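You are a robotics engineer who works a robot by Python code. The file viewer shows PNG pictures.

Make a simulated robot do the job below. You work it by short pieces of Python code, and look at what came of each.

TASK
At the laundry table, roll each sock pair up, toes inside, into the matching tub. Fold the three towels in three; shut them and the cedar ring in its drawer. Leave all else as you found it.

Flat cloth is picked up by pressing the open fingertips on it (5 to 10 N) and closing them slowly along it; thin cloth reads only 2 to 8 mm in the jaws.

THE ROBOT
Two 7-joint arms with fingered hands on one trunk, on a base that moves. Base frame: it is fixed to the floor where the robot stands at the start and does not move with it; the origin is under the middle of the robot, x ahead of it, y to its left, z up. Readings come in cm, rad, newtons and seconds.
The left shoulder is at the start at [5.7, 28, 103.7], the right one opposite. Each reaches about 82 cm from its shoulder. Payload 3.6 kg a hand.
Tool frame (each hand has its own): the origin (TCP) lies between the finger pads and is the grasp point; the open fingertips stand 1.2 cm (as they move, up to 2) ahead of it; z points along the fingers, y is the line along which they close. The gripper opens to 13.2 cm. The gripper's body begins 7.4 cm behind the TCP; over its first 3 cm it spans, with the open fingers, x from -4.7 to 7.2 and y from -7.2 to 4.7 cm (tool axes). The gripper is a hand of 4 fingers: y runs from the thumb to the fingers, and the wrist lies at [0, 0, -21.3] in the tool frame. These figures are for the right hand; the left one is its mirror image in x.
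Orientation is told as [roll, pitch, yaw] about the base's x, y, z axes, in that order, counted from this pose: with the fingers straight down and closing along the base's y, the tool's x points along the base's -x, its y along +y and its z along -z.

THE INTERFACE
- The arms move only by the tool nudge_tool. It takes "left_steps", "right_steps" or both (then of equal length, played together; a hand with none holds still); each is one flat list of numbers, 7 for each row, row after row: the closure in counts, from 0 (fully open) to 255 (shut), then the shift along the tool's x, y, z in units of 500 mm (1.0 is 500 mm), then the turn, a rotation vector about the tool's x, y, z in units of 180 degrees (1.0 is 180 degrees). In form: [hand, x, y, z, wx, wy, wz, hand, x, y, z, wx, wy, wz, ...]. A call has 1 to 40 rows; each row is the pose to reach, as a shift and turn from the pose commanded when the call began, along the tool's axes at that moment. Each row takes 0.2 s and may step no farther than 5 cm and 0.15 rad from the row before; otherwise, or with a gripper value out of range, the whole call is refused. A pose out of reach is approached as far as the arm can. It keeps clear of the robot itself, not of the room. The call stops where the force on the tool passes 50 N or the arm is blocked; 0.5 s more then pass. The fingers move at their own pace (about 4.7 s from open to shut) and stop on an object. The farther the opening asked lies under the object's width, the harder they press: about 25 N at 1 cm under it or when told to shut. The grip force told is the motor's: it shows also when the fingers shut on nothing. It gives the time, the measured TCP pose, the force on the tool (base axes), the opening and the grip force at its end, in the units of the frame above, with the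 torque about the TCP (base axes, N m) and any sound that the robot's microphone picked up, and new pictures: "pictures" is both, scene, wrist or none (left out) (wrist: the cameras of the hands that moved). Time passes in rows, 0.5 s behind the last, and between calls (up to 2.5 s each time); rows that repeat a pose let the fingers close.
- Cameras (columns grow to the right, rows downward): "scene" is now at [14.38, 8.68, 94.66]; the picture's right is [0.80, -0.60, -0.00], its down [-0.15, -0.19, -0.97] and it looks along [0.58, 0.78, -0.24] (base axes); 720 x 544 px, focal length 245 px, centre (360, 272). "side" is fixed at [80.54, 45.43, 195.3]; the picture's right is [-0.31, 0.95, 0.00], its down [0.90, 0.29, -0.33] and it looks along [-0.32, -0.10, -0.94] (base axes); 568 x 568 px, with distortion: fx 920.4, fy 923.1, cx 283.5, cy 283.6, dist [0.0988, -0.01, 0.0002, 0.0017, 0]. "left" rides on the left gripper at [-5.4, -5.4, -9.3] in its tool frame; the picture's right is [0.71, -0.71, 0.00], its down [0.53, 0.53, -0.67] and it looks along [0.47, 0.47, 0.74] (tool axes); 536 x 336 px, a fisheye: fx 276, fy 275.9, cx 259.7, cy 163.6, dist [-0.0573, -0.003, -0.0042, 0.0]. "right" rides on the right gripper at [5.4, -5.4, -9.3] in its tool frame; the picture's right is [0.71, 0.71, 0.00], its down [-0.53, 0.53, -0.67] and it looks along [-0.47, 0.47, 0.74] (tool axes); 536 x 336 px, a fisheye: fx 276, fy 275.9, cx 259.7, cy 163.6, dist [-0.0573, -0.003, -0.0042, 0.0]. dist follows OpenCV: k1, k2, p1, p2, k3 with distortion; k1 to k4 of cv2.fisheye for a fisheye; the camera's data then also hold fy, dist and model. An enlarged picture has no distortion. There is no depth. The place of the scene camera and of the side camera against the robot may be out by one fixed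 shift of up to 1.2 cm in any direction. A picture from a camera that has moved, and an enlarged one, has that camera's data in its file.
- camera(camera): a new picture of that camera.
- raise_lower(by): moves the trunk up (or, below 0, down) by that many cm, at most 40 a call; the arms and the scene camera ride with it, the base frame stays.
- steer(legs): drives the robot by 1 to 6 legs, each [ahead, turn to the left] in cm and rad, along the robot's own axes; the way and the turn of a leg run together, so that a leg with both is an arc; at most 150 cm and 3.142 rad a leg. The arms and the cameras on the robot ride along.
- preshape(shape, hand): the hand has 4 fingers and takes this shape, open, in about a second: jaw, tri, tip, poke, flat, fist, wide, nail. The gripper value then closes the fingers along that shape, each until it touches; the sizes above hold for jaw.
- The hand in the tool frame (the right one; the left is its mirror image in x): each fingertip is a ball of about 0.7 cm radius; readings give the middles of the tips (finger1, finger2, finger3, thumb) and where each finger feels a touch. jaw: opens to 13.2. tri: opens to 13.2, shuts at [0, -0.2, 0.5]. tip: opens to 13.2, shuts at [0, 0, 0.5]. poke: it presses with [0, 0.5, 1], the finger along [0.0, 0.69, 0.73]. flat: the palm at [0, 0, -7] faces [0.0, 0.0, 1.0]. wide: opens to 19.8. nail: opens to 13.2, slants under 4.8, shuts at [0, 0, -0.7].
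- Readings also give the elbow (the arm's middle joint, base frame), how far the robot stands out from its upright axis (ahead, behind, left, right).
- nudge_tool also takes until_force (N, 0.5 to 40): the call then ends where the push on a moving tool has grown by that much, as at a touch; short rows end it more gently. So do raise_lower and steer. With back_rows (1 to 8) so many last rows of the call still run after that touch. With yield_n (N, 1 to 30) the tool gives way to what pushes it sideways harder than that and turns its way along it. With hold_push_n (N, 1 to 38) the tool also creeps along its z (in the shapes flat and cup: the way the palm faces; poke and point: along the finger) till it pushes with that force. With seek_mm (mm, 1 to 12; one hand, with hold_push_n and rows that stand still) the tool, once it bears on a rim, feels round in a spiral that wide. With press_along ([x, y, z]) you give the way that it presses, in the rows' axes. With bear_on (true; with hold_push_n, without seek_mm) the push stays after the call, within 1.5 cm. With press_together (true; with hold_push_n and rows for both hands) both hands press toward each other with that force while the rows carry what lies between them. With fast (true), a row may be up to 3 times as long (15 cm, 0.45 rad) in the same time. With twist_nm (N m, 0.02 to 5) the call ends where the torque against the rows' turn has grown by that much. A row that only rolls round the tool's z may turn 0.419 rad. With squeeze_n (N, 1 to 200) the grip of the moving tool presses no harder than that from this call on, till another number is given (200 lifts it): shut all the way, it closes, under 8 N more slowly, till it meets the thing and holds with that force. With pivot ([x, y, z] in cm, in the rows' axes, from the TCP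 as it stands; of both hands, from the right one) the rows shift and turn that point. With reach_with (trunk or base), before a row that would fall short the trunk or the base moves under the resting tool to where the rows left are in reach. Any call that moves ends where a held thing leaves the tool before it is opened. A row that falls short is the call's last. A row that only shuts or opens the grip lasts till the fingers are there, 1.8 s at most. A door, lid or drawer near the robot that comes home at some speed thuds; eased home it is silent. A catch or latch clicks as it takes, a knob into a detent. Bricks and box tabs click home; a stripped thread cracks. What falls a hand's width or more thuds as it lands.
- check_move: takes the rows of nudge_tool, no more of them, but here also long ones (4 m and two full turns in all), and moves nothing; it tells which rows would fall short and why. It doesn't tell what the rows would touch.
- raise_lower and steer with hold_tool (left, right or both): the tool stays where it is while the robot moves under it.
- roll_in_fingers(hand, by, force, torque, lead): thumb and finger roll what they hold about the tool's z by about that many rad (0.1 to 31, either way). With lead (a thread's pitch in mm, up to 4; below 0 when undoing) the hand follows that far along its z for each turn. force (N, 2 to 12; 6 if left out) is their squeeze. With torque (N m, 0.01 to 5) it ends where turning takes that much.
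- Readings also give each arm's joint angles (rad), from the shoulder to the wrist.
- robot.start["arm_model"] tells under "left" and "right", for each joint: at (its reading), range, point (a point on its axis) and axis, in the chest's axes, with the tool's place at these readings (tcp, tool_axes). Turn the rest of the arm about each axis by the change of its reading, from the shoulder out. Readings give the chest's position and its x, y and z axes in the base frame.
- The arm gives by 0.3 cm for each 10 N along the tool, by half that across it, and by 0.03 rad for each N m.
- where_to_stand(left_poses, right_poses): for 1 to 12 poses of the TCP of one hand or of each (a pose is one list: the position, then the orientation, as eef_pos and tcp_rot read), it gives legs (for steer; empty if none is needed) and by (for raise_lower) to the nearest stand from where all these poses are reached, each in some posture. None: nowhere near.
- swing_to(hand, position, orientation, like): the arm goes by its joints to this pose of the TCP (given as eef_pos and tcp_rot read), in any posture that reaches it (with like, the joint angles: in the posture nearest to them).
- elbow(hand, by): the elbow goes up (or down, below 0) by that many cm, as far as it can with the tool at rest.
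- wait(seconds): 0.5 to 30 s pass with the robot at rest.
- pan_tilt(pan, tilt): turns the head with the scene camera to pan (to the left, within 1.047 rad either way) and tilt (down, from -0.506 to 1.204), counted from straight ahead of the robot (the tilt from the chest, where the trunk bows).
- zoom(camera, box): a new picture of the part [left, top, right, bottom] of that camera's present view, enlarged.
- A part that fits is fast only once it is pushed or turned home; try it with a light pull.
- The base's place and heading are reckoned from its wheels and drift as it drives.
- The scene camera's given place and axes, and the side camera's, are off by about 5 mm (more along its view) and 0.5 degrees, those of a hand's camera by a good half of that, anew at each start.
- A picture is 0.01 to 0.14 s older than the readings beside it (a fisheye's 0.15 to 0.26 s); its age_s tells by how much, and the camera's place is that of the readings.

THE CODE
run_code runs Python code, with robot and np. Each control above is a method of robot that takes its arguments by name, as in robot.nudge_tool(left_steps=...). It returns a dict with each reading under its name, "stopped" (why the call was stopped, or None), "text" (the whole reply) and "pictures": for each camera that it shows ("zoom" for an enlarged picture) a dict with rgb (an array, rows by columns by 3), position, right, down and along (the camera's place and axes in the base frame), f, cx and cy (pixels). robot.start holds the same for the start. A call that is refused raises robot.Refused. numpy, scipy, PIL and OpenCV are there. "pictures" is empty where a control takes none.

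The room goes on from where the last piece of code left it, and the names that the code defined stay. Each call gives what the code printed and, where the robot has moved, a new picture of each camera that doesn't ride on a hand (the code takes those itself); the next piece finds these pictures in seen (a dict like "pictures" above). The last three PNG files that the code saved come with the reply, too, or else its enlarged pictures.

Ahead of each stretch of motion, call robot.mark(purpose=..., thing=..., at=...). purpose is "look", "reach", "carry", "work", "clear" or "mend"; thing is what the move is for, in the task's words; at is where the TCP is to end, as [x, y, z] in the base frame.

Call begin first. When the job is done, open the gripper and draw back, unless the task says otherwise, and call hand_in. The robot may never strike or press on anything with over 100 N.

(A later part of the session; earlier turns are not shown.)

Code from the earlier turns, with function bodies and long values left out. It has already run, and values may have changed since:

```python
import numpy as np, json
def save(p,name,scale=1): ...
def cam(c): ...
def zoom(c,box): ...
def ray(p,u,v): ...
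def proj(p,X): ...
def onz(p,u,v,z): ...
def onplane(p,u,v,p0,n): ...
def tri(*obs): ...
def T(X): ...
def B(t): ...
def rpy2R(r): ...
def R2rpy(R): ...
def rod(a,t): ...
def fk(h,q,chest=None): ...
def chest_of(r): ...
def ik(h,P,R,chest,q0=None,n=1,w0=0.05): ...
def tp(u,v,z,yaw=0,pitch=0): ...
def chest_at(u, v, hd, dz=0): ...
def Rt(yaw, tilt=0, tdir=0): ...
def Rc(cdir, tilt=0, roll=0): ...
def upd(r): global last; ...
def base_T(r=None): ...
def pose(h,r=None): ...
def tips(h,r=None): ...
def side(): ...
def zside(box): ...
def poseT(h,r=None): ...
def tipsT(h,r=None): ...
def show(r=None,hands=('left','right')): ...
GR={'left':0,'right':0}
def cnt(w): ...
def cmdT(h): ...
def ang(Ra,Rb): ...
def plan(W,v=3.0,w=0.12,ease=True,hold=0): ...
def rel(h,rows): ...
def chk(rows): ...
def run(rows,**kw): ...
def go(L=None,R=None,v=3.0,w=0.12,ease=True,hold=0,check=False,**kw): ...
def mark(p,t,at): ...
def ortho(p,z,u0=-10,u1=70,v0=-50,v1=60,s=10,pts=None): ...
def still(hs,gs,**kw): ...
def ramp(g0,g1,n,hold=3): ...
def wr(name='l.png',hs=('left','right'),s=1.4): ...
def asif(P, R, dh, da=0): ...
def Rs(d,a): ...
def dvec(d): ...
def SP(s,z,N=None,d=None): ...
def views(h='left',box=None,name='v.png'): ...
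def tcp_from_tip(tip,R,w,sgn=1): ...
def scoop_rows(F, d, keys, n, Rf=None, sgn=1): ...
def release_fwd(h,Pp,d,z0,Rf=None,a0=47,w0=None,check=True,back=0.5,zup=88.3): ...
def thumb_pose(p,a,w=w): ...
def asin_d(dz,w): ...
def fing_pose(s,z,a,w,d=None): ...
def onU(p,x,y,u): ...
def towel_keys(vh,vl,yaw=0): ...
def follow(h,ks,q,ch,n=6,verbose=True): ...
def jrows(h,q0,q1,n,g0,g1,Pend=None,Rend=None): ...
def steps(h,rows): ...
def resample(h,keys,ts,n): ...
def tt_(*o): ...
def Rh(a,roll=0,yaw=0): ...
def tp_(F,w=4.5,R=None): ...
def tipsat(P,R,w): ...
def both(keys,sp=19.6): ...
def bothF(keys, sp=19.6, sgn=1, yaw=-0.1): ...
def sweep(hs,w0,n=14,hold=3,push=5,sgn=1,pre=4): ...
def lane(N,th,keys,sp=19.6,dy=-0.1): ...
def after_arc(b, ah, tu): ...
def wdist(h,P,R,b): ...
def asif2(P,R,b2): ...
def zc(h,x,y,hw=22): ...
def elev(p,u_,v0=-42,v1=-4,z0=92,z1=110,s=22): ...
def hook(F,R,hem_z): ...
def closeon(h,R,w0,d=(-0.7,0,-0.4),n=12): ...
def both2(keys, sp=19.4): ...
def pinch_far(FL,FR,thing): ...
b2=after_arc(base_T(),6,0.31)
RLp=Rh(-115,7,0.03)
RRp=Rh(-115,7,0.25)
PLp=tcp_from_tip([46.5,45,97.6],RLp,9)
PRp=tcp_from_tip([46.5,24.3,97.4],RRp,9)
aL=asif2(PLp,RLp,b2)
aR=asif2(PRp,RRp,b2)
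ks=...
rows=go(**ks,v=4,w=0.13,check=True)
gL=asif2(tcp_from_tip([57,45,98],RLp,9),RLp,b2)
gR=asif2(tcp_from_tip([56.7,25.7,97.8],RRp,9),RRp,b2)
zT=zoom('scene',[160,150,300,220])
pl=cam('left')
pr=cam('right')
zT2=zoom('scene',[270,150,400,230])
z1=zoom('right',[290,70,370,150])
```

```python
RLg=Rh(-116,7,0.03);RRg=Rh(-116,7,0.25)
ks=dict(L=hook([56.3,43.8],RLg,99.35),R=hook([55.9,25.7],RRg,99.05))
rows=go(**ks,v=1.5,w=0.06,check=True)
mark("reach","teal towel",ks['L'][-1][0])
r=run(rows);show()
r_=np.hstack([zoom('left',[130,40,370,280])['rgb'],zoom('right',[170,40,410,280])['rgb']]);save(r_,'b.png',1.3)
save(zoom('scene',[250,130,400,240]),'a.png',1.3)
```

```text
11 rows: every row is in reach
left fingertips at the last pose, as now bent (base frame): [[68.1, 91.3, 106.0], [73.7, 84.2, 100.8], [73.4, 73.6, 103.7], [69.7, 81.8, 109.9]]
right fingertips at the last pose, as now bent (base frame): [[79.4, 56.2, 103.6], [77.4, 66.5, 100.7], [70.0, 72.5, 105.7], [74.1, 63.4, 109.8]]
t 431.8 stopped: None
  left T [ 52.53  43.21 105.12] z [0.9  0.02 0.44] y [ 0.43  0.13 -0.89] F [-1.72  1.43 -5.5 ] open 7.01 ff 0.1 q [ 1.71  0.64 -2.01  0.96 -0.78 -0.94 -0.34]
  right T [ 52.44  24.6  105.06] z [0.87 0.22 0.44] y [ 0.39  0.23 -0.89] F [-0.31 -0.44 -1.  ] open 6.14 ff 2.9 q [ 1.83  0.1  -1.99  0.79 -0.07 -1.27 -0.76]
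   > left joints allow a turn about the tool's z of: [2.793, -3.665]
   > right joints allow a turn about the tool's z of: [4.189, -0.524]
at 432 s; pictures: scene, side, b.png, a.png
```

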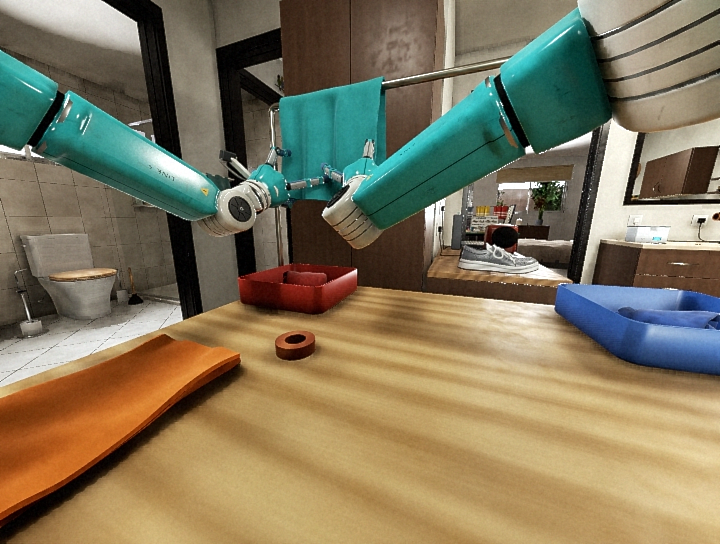

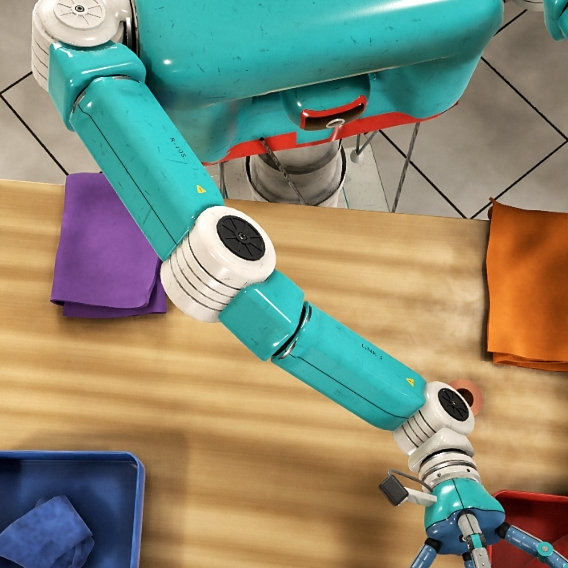

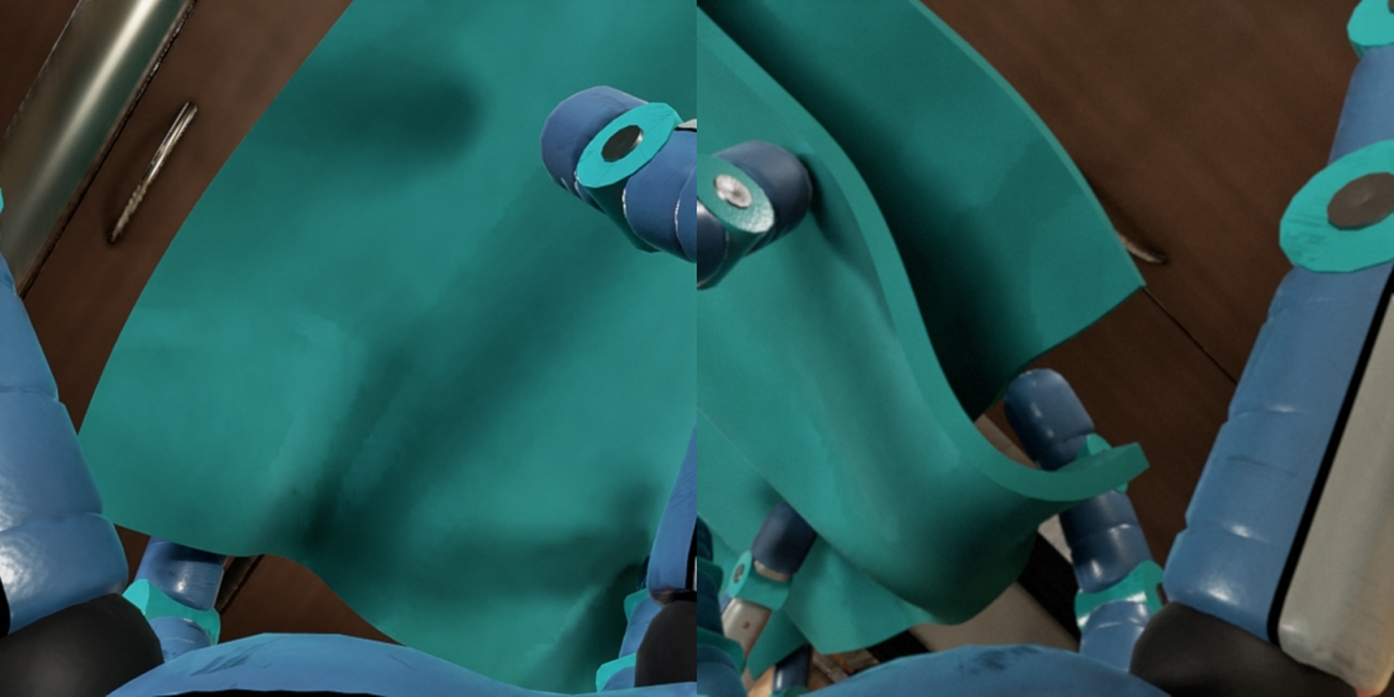

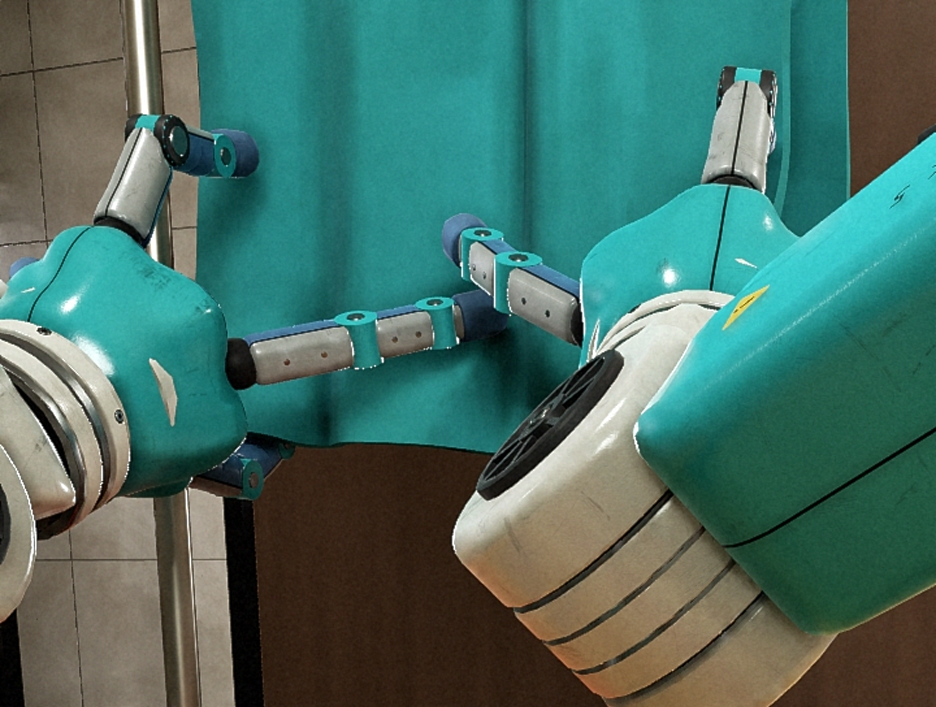

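```python
RLg=Rh(-118,7,0.03);RRg=Rh(-123,5,0.2)
mark("reach","teal towel",[48,24.8,104.5])
r=go(L=[(tcp_from_tip([51.0,43.6,101.6],RLg,6.6),RLg,cnt(6.6))],R=[(tcp_from_tip([50.0,25.7,101.2],RRg,7.0),RRg,cnt(7.0))],v=1.1,w=0.05);show()
r_=np.hstack([zoom('left',[130,40,370,280])['rgb'],zoom('right',[170,40,410,280])['rgb']]);save(r_,'b.png',1.3)
save(zoom('scene',[250,130,400,240]),'a.png',1.3)
```

```text
t 433.9 stopped: None
  left T [ 48.72  43.1  104.76] z [0.88 0.03 0.47] y [ 0.46  0.13 -0.88] F [-2.13  1.42 -5.2 ] open 6.51 ff 0.0 q [ 1.72  0.75 -2.    1.2  -0.77 -1.08 -0.44]
  right T [ 47.51  24.82 104.32] z [0.82 0.17 0.55] y [ 0.51  0.2  -0.83] F [-0.31 -0.44 -0.9 ] open 6.98 ff 0.0 q [ 1.83  0.04 -2.05  0.86 -0.07 -1.51 -0.79]
   > left joints allow a turn about the tool's z of: [2.793, -3.84]
   > right joints allow a turn about the tool's z of: [4.189, 0.0]
at 435 s; pictures: scene, side, b.png, a.png
```

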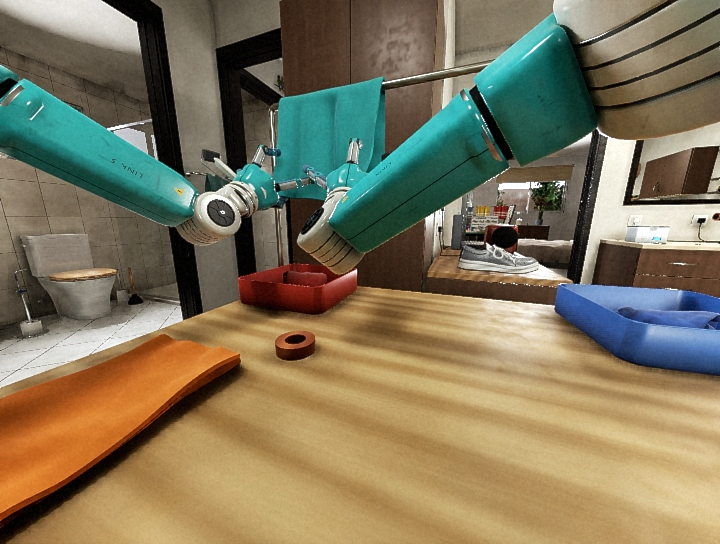

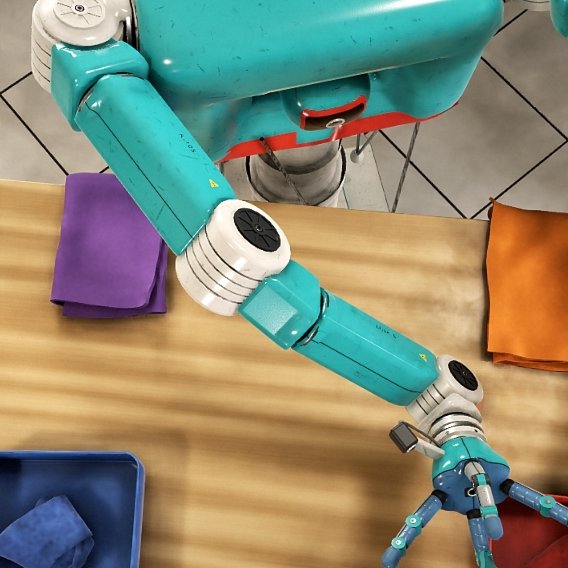

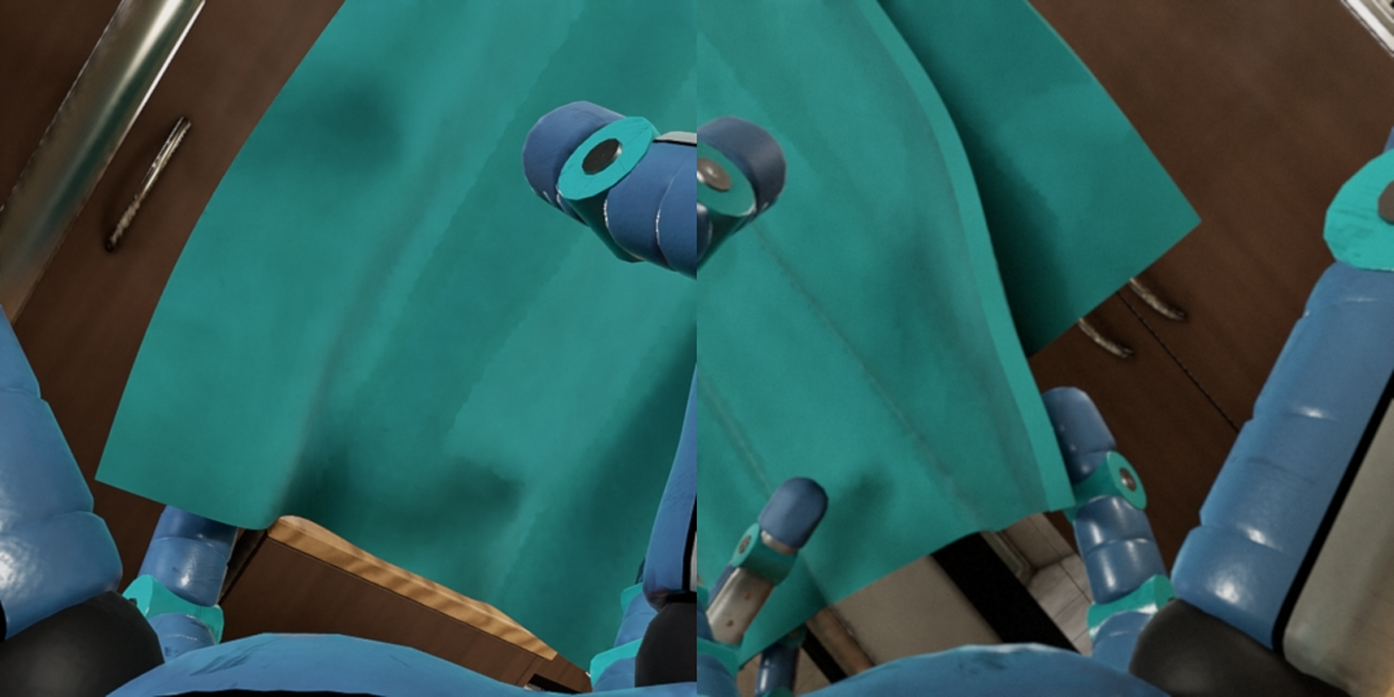

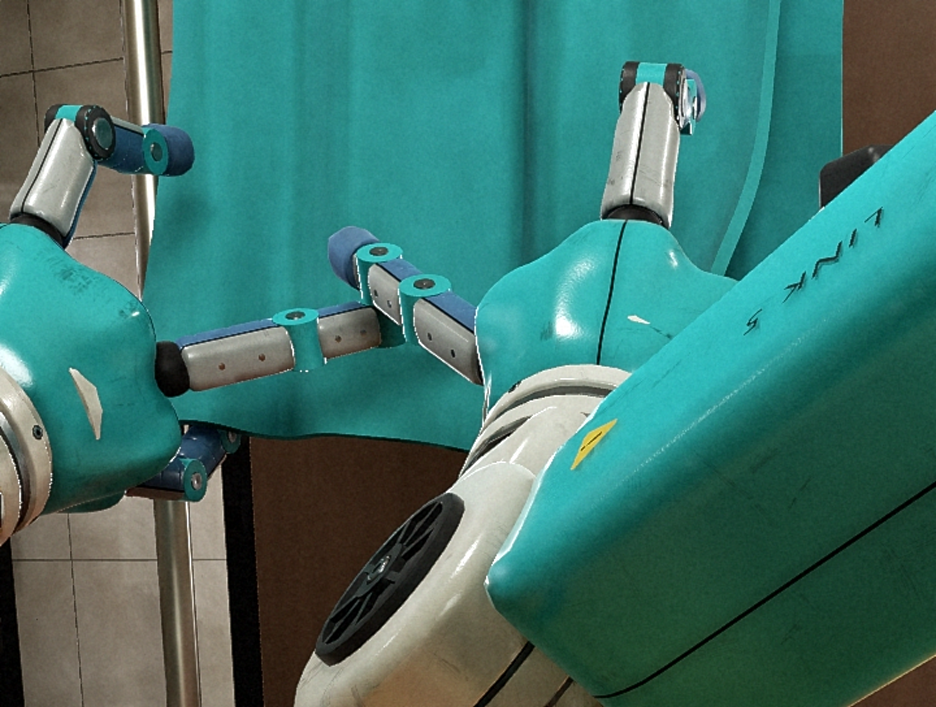

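```python
rl=closeon('left',RLg,6.6,d=(-0.3,-0.3,-0.3),n=11)
RRg=Rh(-121,7,0.22)
rr=resample('right',[(tcp_from_tip([50.3,25.3,97.4],RRg,7.6),RRg,cnt(7.6))],[1],7);rr+=[rr[-1]]*(len(rl)-7)
print(chk({'left':rl,'right':rr}))
mark("reach","teal towel",rl[-1][0])
r=run({'left':rl,'right':rr},squeeze_n=8);show()
for h in ('left','right'): print(h,tipsT(h).round(1).tolist())
zr4=zoom('right',[170,40,410,280])
r_=np.hstack([zoom('left',[130,40,370,280])['rgb'],zr4['rgb']]);save(r_,'b.png',1.3)
save(zoom('scene',[250,130,400,240]),'a.png',1.3)
pl=cam('left');save(pl,'l.png',2)
```

```text
every row is in reach
left fingertips at the last pose, as now bent (base frame): [[64.9, 91.1, 102.3], [70.7, 83.3, 98.5], [70.8, 73.0, 100.2], [67.3, 81.4, 105.4]]
right fingertips at the last pose, as now bent (base frame): [[74.8, 54.6, 99.5], [72.9, 64.8, 97.7], [65.5, 71.3, 101.4], [69.6, 62.1, 104.8]]
t 441.3 stopped: None
  left T [ 49.83  43.22 101.69] z [0.88 0.02 0.47] y [ 0.46  0.14 -0.88] F [-1.92  1.47 -5.2 ] open 0.69 ff 8.1 q [ 1.65  0.68 -2.    1.07 -0.82 -1.08 -0.39]
  right T [ 47.79  24.19 100.94] z [0.84 0.18 0.52] y [ 0.48  0.22 -0.85] F [-0.43 -0.52 -0.7 ] open 7.46 ff 0.0 q [ 1.78  0.04 -2.05  0.88 -0.1  -1.51 -0.74]
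   > left joints allow a turn about the tool's z of: [2.793, -3.665]
   > right joints allow a turn about the tool's z of: [4.189, -0.349]
left [[49.0, 51.7, 102.6], [50.6, 43.4, 101.0], [50.5, 34.7, 100.7], [50.0, 43.1, 102.4]]
right [[49.6, 14.8, 99.5], [50.3, 25.2, 97.3], [44.4, 33.3, 101.4], [46.1, 23.3, 105.0]]
at 442 s; pictures: scene, side, b.png, a.png, l.png
```

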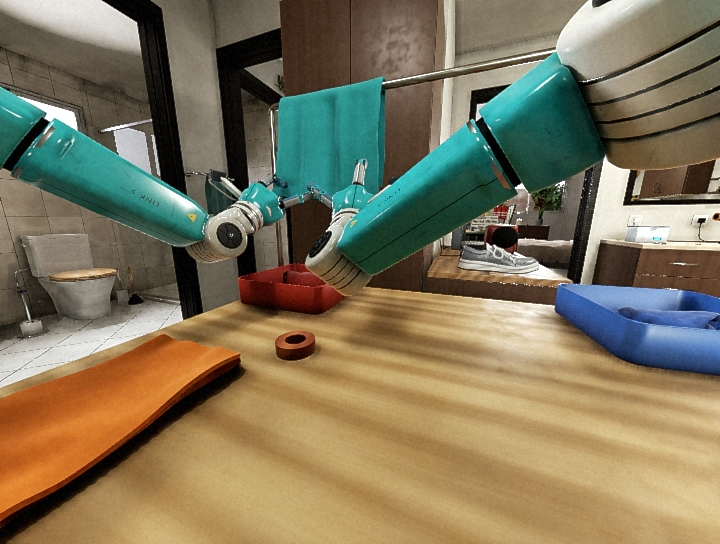

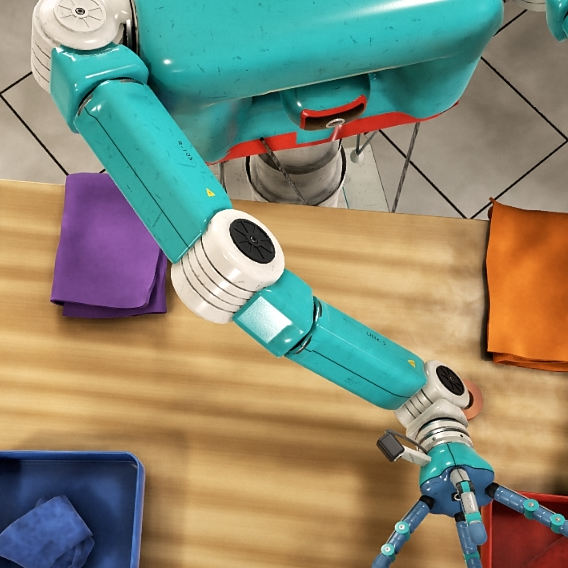

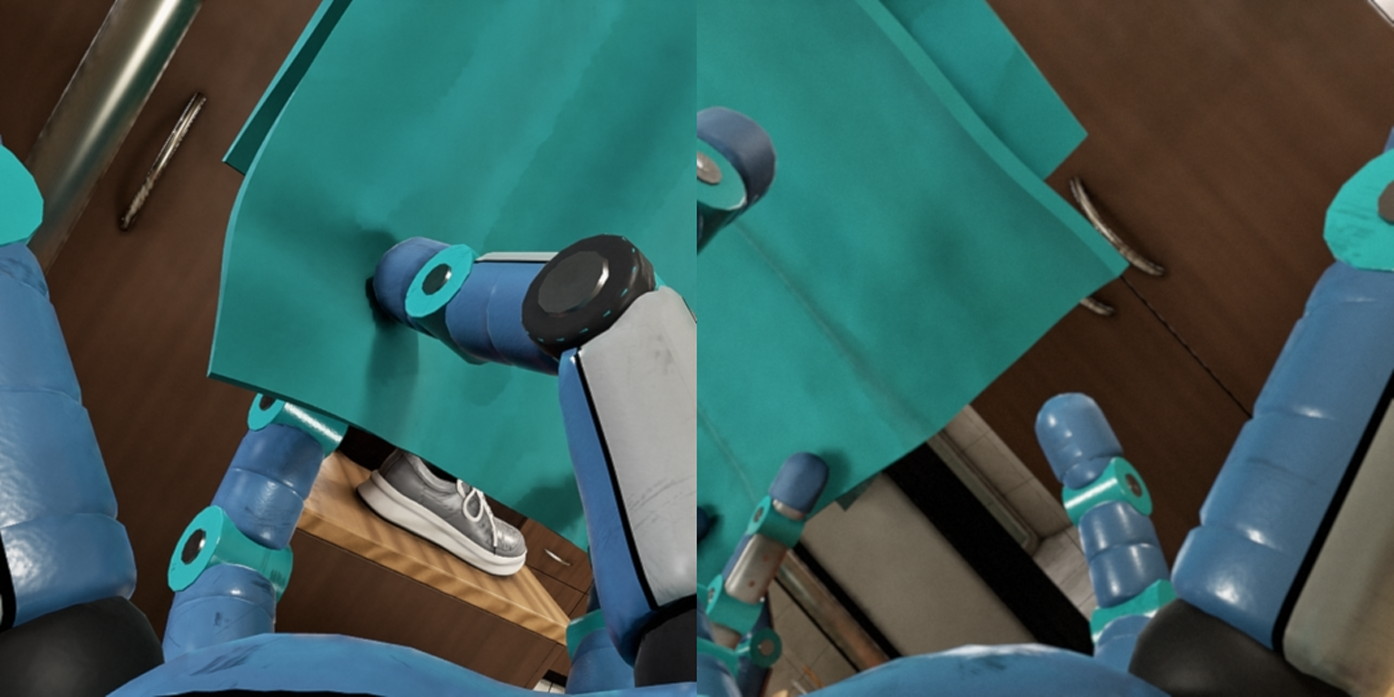

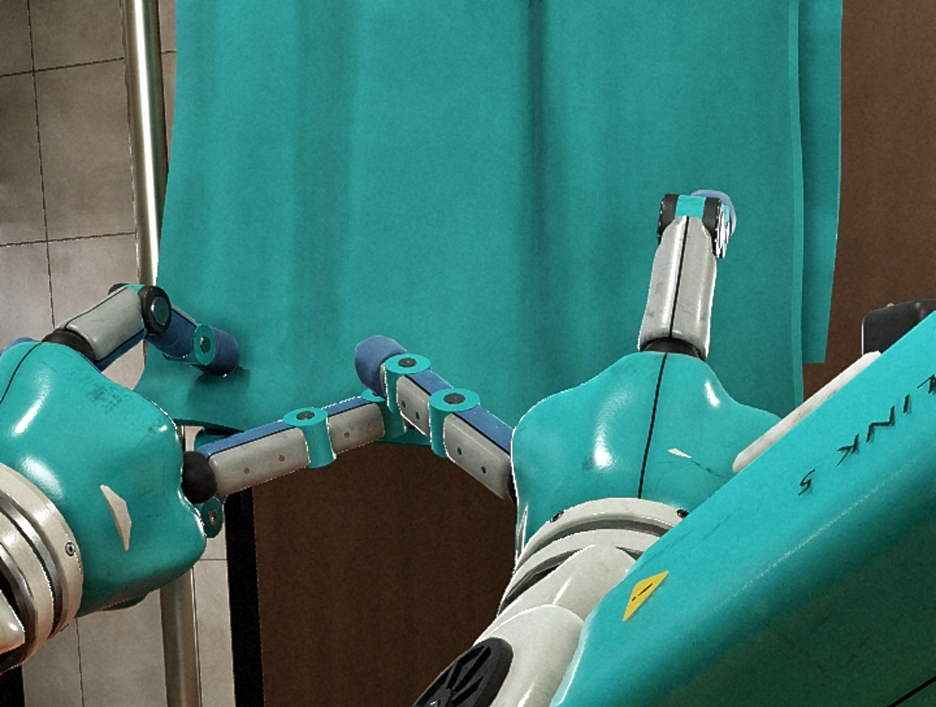

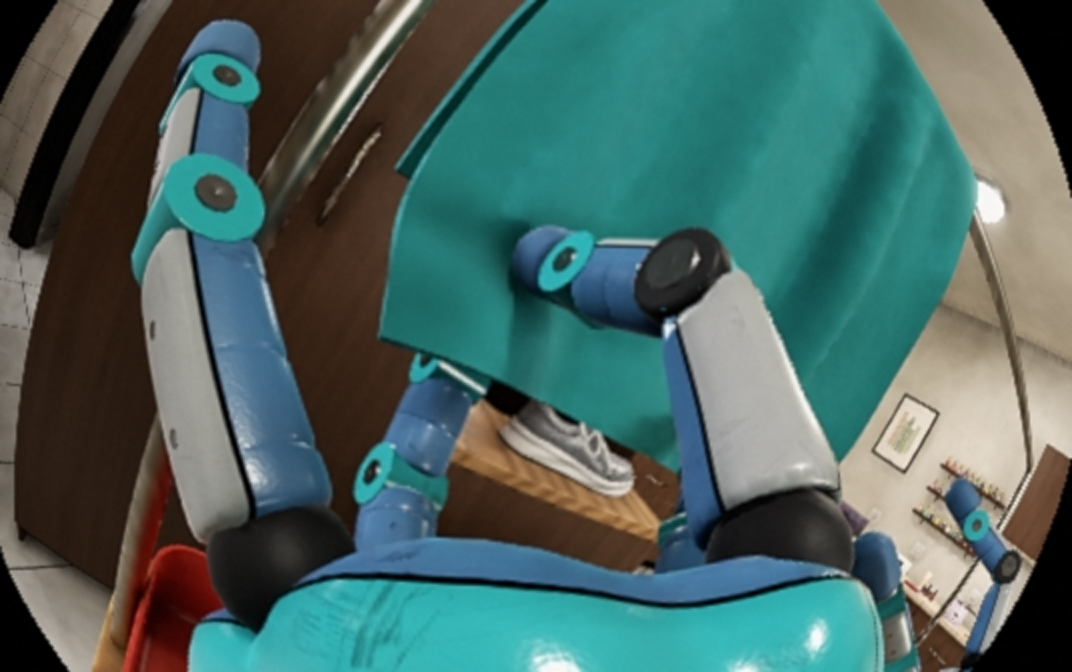

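```python
zs5=zoom('scene',[250,130,400,240])
tp_pred=(proj(zs5,np.array(tips('right')))*1.3).round(0);print(tp_pred)
for u_ in (51,52,53,54): print(u_,onU(zr4,(1120-697)/1.3,276/1.3,u_).round(1),onU(zs5,(800+tp_pred[3,0]-712)/1.3,(440+tp_pred[3,1]-213)/1.3,u_).round(1))
```

```text
[[1029.  443.]
 [ 717.  521.]
 [ 415.  387.]
 [ 731.  252.]]
51 [51.  22.4 99.4] [51.  21.9 98.7]
52 [52.  23.  99.4] [52.  22.2 98.8]
53 [53.  23.5 99.3] [53.  22.5 98.8]
54 [54.  24.  99.2] [54.  22.8 98.9]
at 442 s; pictures: 732_zoom.png
```

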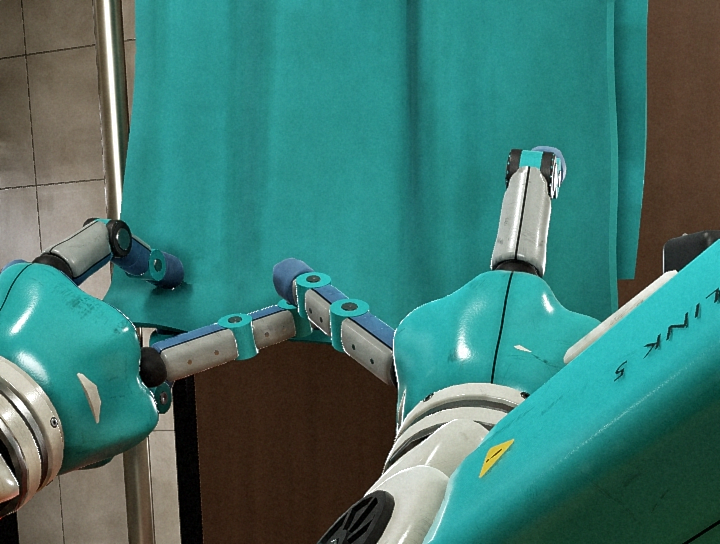

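```python
RRg=Rh(-121,13,0.17);RL2=Rh(-118,14,0.03);pL_=cmdT('left')[0]
kR=[(tcp_from_tip([52.5,26.1,97.5],RRg,7.6),RRg,cnt(7.6)),(tcp_from_tip([54.5,26.5,97.8],RRg,7.6),),(tcp_from_tip([54.4,26.5,99.6],RRg,7.6),),(tcp_from_tip([53.2,26.3,101.0],RRg,7.2),RRg,cnt(7.2))]
kL=[(pL_,RL2),(pL_,),(pL_,),(pL_,)]
for e in kR: print(tipsat(e[0],RRg,7.6)[2])
rows=go(L=kL,R=kR,v=1.0,w=0.06,check=True)
mark("reach","teal towel",kR[-1][0])
r=run(rows);show()
zr4=zoom('right',[170,40,410,280]);save(zr4,'b.png',1.3)
```

```text
[ 46.9  33.3 102.4]
[ 48.9  33.7 102.7]
[ 48.8  33.7 104.5]
[ 47.7  33.6 105.7]
9 rows: right hand would fall short: row 3, 4, 5, 6, 7 (row 3: the arm would meet the robot's body; short by 0.9 cm and 0.035 rad; another posture of the arm reaches the last pose; with reach_with the robot looks for a place from which the rows are in reach)
left fingertips at the last pose, as now bent (base frame): [[66.0, 89.5, 103.5], [69.3, 82.7, 101.1], [71.6, 74.6, 99.9], [68.7, 82.1, 102.4]]
right fingertips at the last pose, as now bent (base frame): [[77.6, 56.2, 101.9], [75.7, 66.6, 100.8], [68.3, 72.5, 105.7], [72.4, 63.1, 108.2]]
t 442.9 stopped: None
  left T [ 49.88  43.19 101.73] z [0.88 0.03 0.47] y [ 0.45  0.25 -0.86] F [-2.25  1.34 -5.3 ] open 0.69 ff 8.1 q [ 1.66  0.67 -2.02  1.07 -0.8  -1.09 -0.5 ]
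  right T [ 49.31  24.59 100.94] z [0.84 0.16 0.51] y [ 0.45  0.29 -0.84] F [-0.67 -0.67 -1.1 ] open 7.46 ff 0.0 q [ 1.74 -0.01 -2.03  0.72 -0.11 -1.43 -0.68]
   > right hand out of reach, approached as far as the arm can: row 3 (row 3: the arm would meet the robot's body; short by 0.9 cm and 0.035 rad)
   > left joints allow a turn about the tool's z of: [2.618, -3.665]
   > right joints allow a turn about the tool's z of: [4.014, 0.0]
at 443 s; pictures: scene, side, b.png
```

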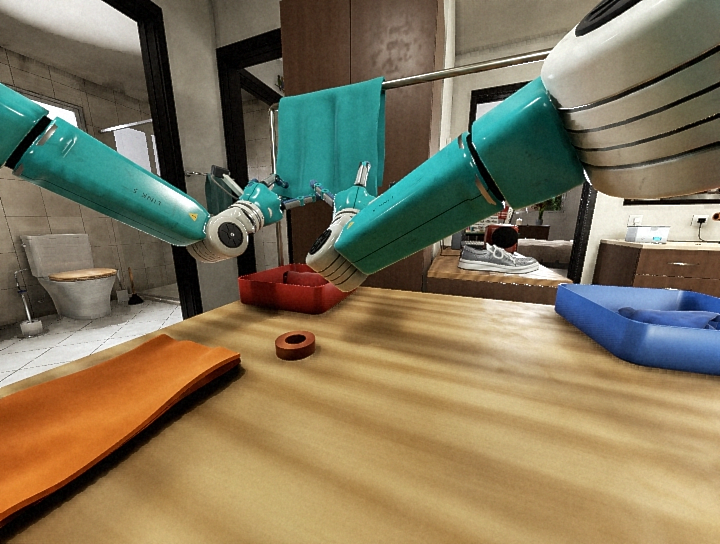

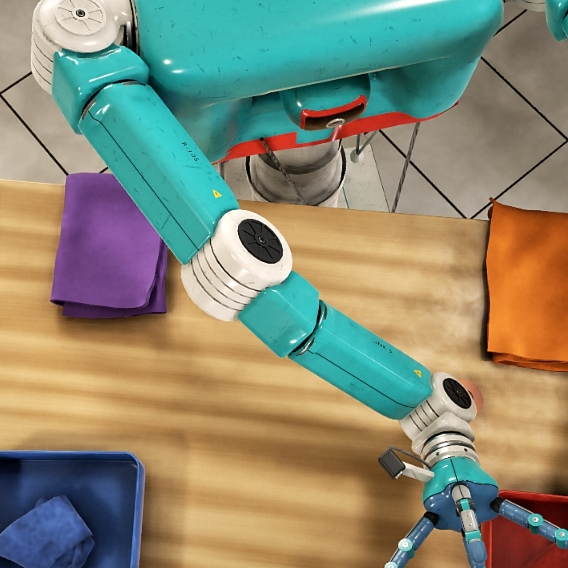

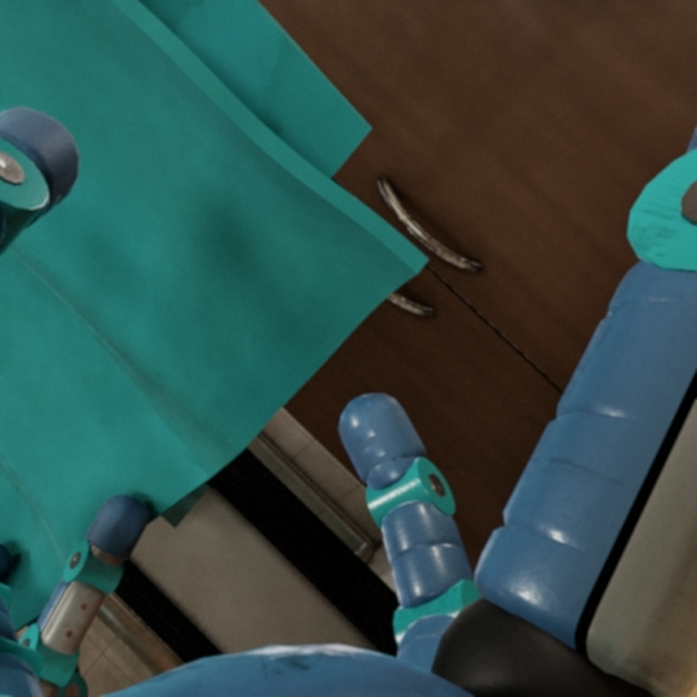

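```python
for a_,yw_ in ((-116,0.25),(-114,0.3),(-118,0.3),(-112,0.25)):
    RRg=Rh(a_,11,yw_)
    kR=[(tcp_from_tip([52.9,26.2,97.6],RRg,8),RRg,cnt(8)),(tcp_from_tip([54.5,26.8,97.8],RRg,8),),(tcp_from_tip([54.4,26.8,99.6],RRg,8),),(tcp_from_tip([53.0,26.6,100.9],RRg,7.4),RRg,cnt(7.4))]
    rows=plan({'right':kR},1.0,0.06);print(a_,yw_,chk(rows).split('\n')[0][:150],tipsat(kR[1][0],RRg,8)[2:].tolist())
print(tipsT('left').round(1))
```

```text
-116 0.25 every row is in reach [[48.8, 33.8, 103.0], [51.1, 24.1, 106.0]]
-114 0.3 every row is in reach [[48.6, 33.6, 103.1], [51.5, 24.0, 106.1]]
-118 0.3 every row is in reach [[48.2, 33.5, 102.8], [51.0, 23.9, 105.8]]
-112 0.25 every row is in reach [[49.1, 33.9, 103.2], [51.6, 24.3, 106.2]]
[[ 49.   50.6 103.5]
 [ 50.6  43.4 101.2]
 [ 51.1  35.1  99.9]
 [ 50.   43.  102.4]]
at 443 s; pictures: scene, side
```

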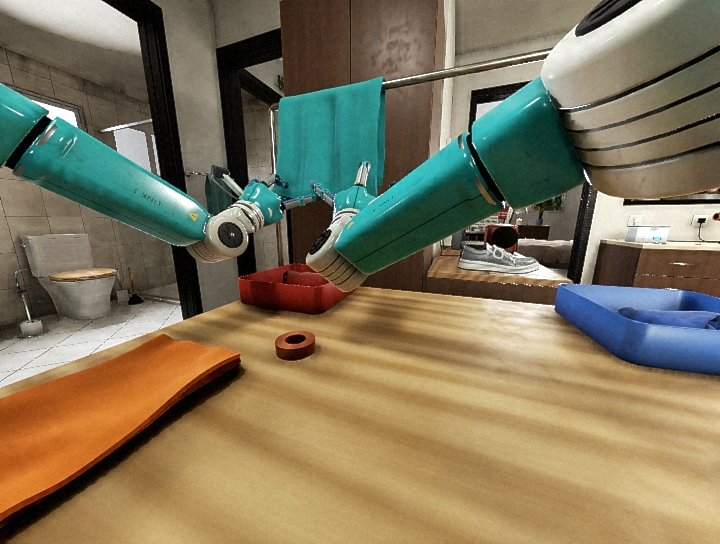

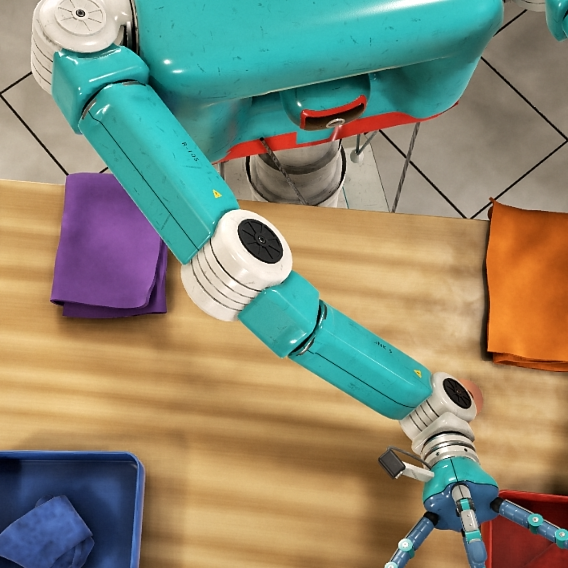

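```python
RRg=Rh(-118,8,0.29)
kR=[(tcp_from_tip([52.9,26.2,97.6],RRg,8),RRg,cnt(8)),(tcp_from_tip([54.5,26.8,97.8],RRg,8),),(tcp_from_tip([54.4,26.8,99.6],RRg,8),),(tcp_from_tip([53.0,26.5,100.9],RRg,7.4),RRg,cnt(7.4))]
rows=plan({'right':kR},1.0,0.06);t_=chk(rows);print(t_)
if t_.startswith('every'):
    mark("reach","teal towel",kR[-1][0])
    r=run(rows);show()
    zr4=zoom('right',[170,40,410,280]);save(zr4,'b.png',1.3)
```

```text
every row is in reach
right fingertips at the last pose, as now bent (base frame): [[78.1, 56.5, 102.9], [75.5, 66.7, 100.8], [67.7, 72.5, 105.2], [72.5, 63.6, 108.5]]
t 445.2 stopped: None
  left T [ 49.88  43.22 101.71] z [0.88 0.03 0.47] y [ 0.45  0.25 -0.86] F [-2.18  1.22 -5.4 ] open 0.69 ff 8.0 q [ 1.66  0.67 -2.02  1.07 -0.8  -1.09 -0.5 ]
  right T [ 50.88  25.17 104.42] z [0.84 0.25 0.48] y [ 0.41  0.27 -0.87] F [-0.11 -0.49 -0.9 ] open 7.34 ff 0.0 q [ 1.82  0.09 -2.    0.83 -0.12 -1.32 -0.7 ]
   > right joints allow a turn about the tool's z of: [4.189, -0.698]
at 445 s; pictures: scene, side, b.png
```

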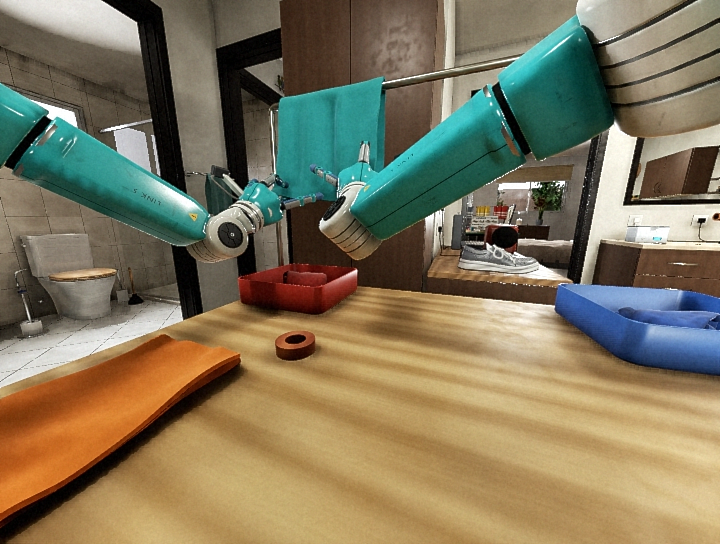

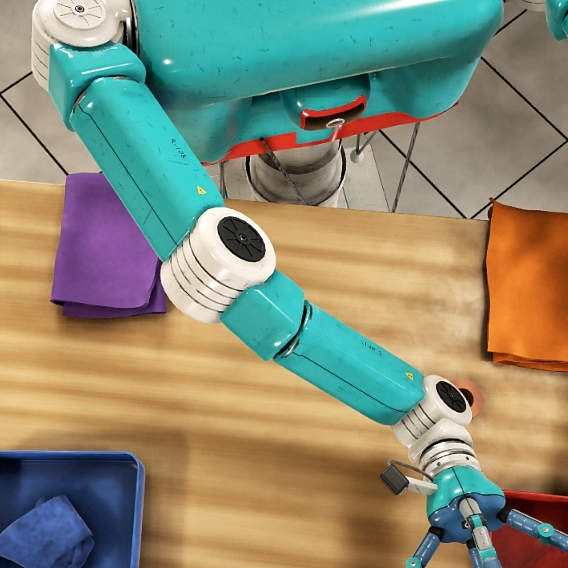

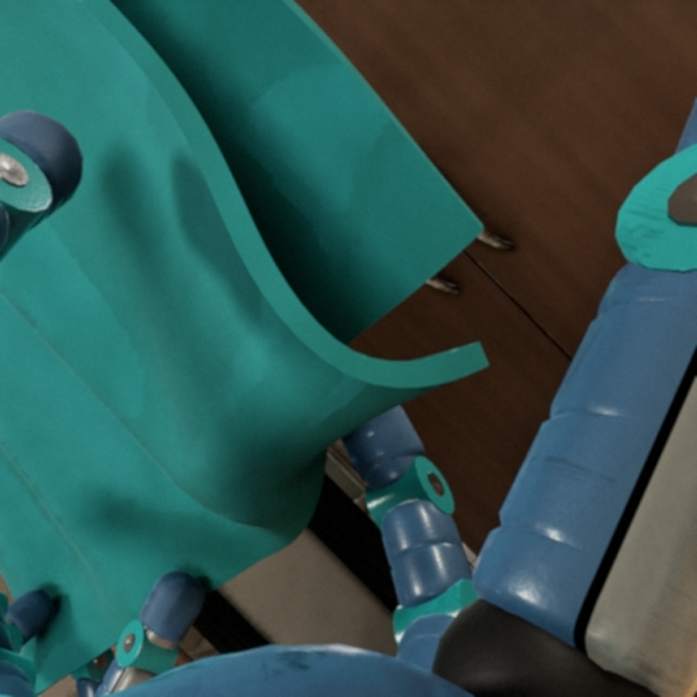

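```python
RRg=Rh(-121,12,0.27)
ks=dict(L=[([45,43,103.2],Rh(-117,9,0.05)),([40.3,42.5,106.3],Rh(-116,6,0.08))],R=[(tcp_from_tip([50.0,26,98.6],RRg,7),RRg,cnt(7)),(tcp_from_tip([46.8,25.3,98.0],RRg,7),)])
rows=go(**ks,v=1.4,w=0.06,check=True)
mark("mend","teal towel",[40.3,42.5,106.3])
if chk(rows).startswith('every'):
    r=run(rows);show()
    for h in ('left','right'): print(h,tipsT(h).round(1).tolist())
    zr4=zoom('right',[150,30,400,280]);zd=zside([400,450,568,568]);pl=cam('left')
    save(zr4,'r.png',1.5);save(zd,'b.png',1.5);save(pl,'l.png',2)
```

```text
9 rows: every row is in reach
left fingertips at the last pose, as now bent (base frame): [[57.0, 86.6, 107.0], [60.0, 79.7, 105.6], [62.2, 71.5, 105.4], [59.4, 79.4, 106.9]]
right fingertips at the last pose, as now bent (base frame): [[72.4, 54.0, 99.0], [69.7, 64.2, 97.8], [61.8, 69.6, 102.5], [66.8, 60.6, 105.2]]
t 447.7 stopped: None
  left T [ 40.13  42.59 106.09] z [0.9  0.07 0.44] y [ 0.43  0.14 -0.89] F [-1.99  1.18 -5.4 ] open 0.69 ff 7.3 q [ 1.81  1.   -2.03  1.71 -0.67 -1.25 -0.67]
  right T [ 44.56  23.82 101.22] z [0.83 0.22 0.51] y [ 0.43  0.33 -0.84] F [-0.31 -0.44 -1.  ] open 7.02 ff 0.1 q [ 1.8   0.12 -1.99  1.11 -0.16 -1.63 -0.68]
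   > left joints allow a turn about the tool's z of: [2.618, -6.283]
   > right joints allow a turn about the tool's z of: [4.189, -0.524]
left [[39.4, 50.2, 106.9], [40.8, 42.8, 105.5], [41.2, 34.3, 105.3], [40.3, 42.5, 106.8]]
right [[47.1, 14.8, 99.0], [46.7, 25.3, 97.9], [40.3, 32.4, 102.5], [43.2, 22.6, 105.1]]
at 448 s; pictures: scene, side, r.png, b.png, l.png
```

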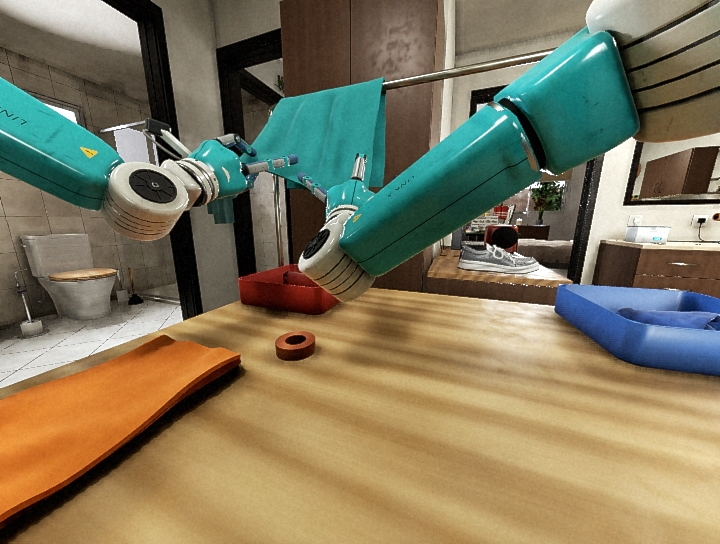

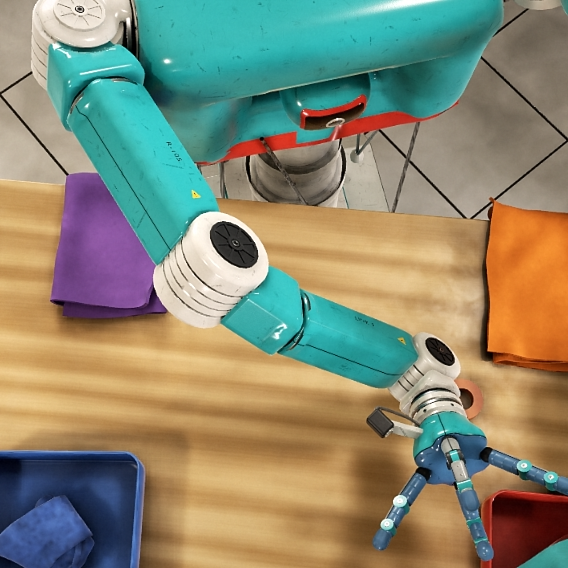

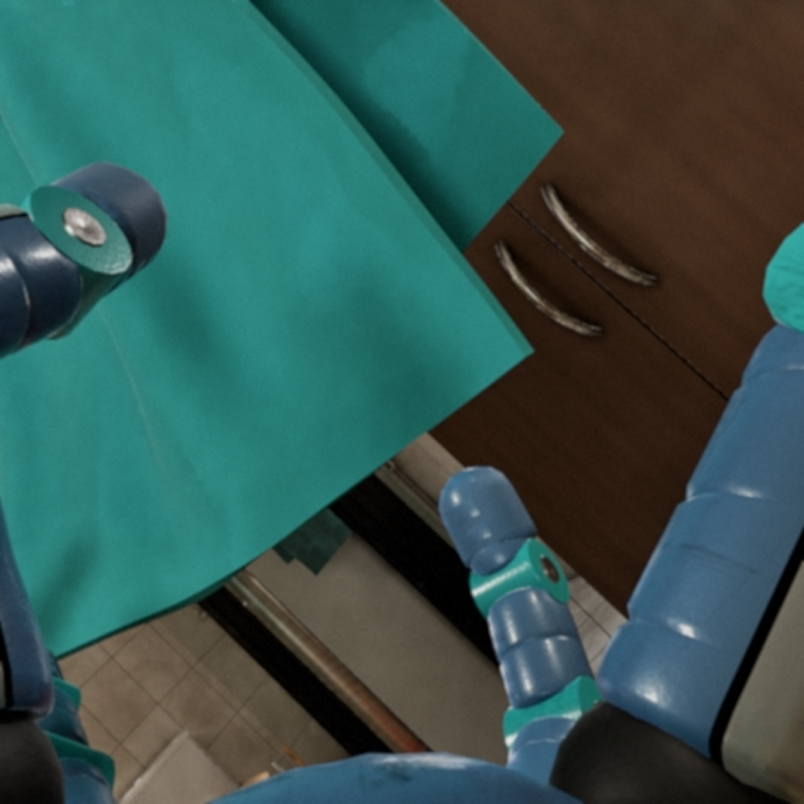

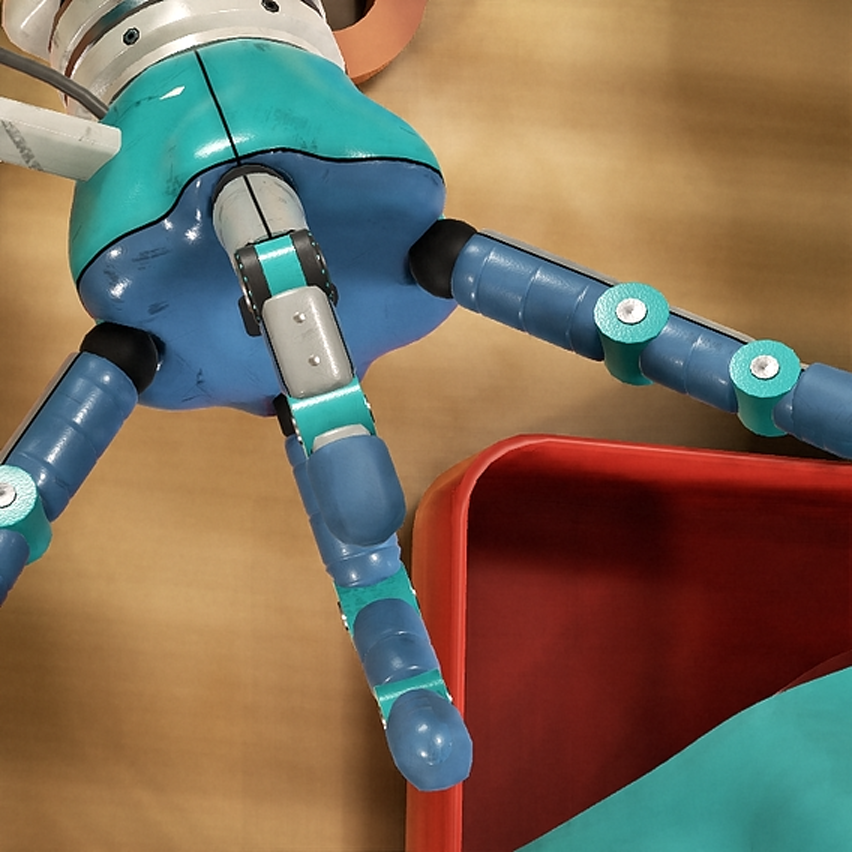

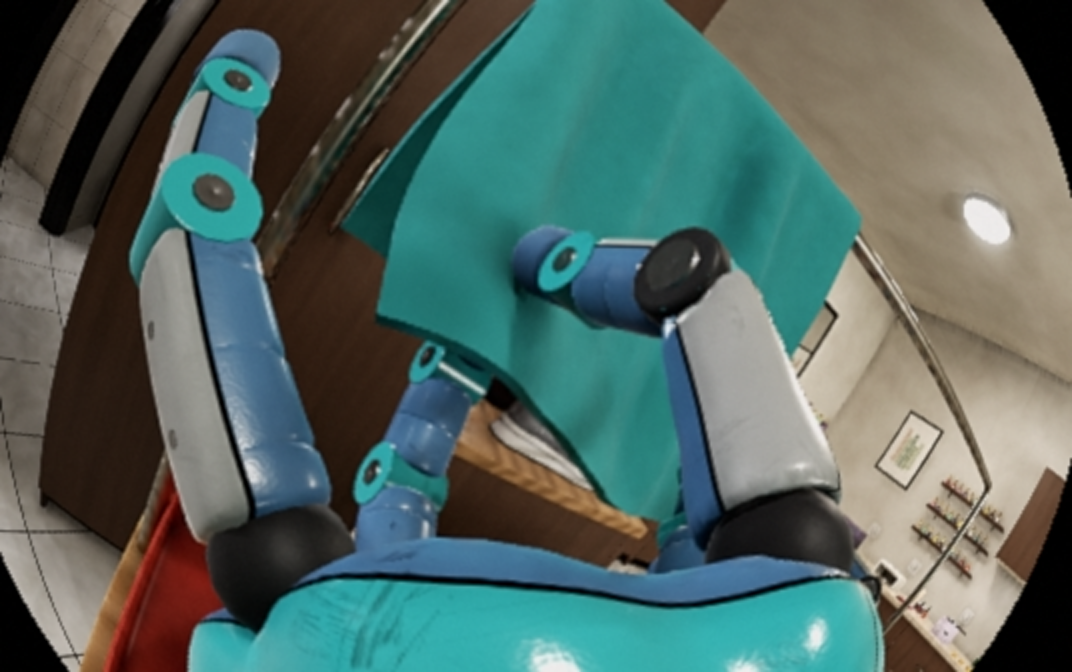

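```python
for u_ in (50,51,52): print(u_,onU(zr4,524/1.5,357/1.5,u_).round(1))
RRg=Rh(-119,10,0.32)
kR=[(tcp_from_tip([50,26.2,97.9],RRg,7),RRg,cnt(7)),(tcp_from_tip([52.7,27.0,98.0],RRg,7),),(tcp_from_tip([52.6,27.0,99.9],RRg,7),),(tcp_from_tip([51.3,26.8,101.9],RRg,6.6),RRg,cnt(6.6))]
for e in kR: print(tipsat(e[0],RRg,7)[2])
rows=plan({'right':kR},1.1,0.06);t_=chk(rows);print(t_)
if t_.startswith('every'):
    mark("reach","teal towel",kR[-1][0])
    r=run(rows);show()
    zr4=zoom('right',[170,40,410,280]);save(zr4,'b.png',1.3)
```

```text
50 [50.  24.4 99.4]
51 [51.  25.1 99.4]
52 [52.  25.8 99.3]
[ 43.8  33.  102.3]
[ 46.5  33.8 102.4]
[ 46.4  33.8 104.3]
[ 45.1  33.7 106.1]
every row is in reach
right fingertips at the last pose, as now bent (base frame): [[77.0, 56.8, 103.2], [73.8, 66.8, 101.7], [65.8, 72.1, 106.1], [71.2, 63.5, 109.0]]
t 451.0 stopped: None
  left T [ 40.18  42.6  106.16] z [0.89 0.07 0.44] y [ 0.43  0.14 -0.89] F [-1.89  1.16 -5.3 ] open 0.69 ff 8.3 q [ 1.81  1.   -2.03  1.71 -0.67 -1.24 -0.67]
  right T [ 49.37  25.51 105.02] z [0.83 0.28 0.49] y [ 0.4   0.32 -0.86] F [-0.35 -0.64 -1.1 ] open 6.58 ff 0.0 q [ 1.85  0.12 -2.    0.93 -0.14 -1.36 -0.66]
   > right joints allow a turn about the tool's z of: [4.189, -0.698]
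at 451 s; pictures: scene, side, b.png
```

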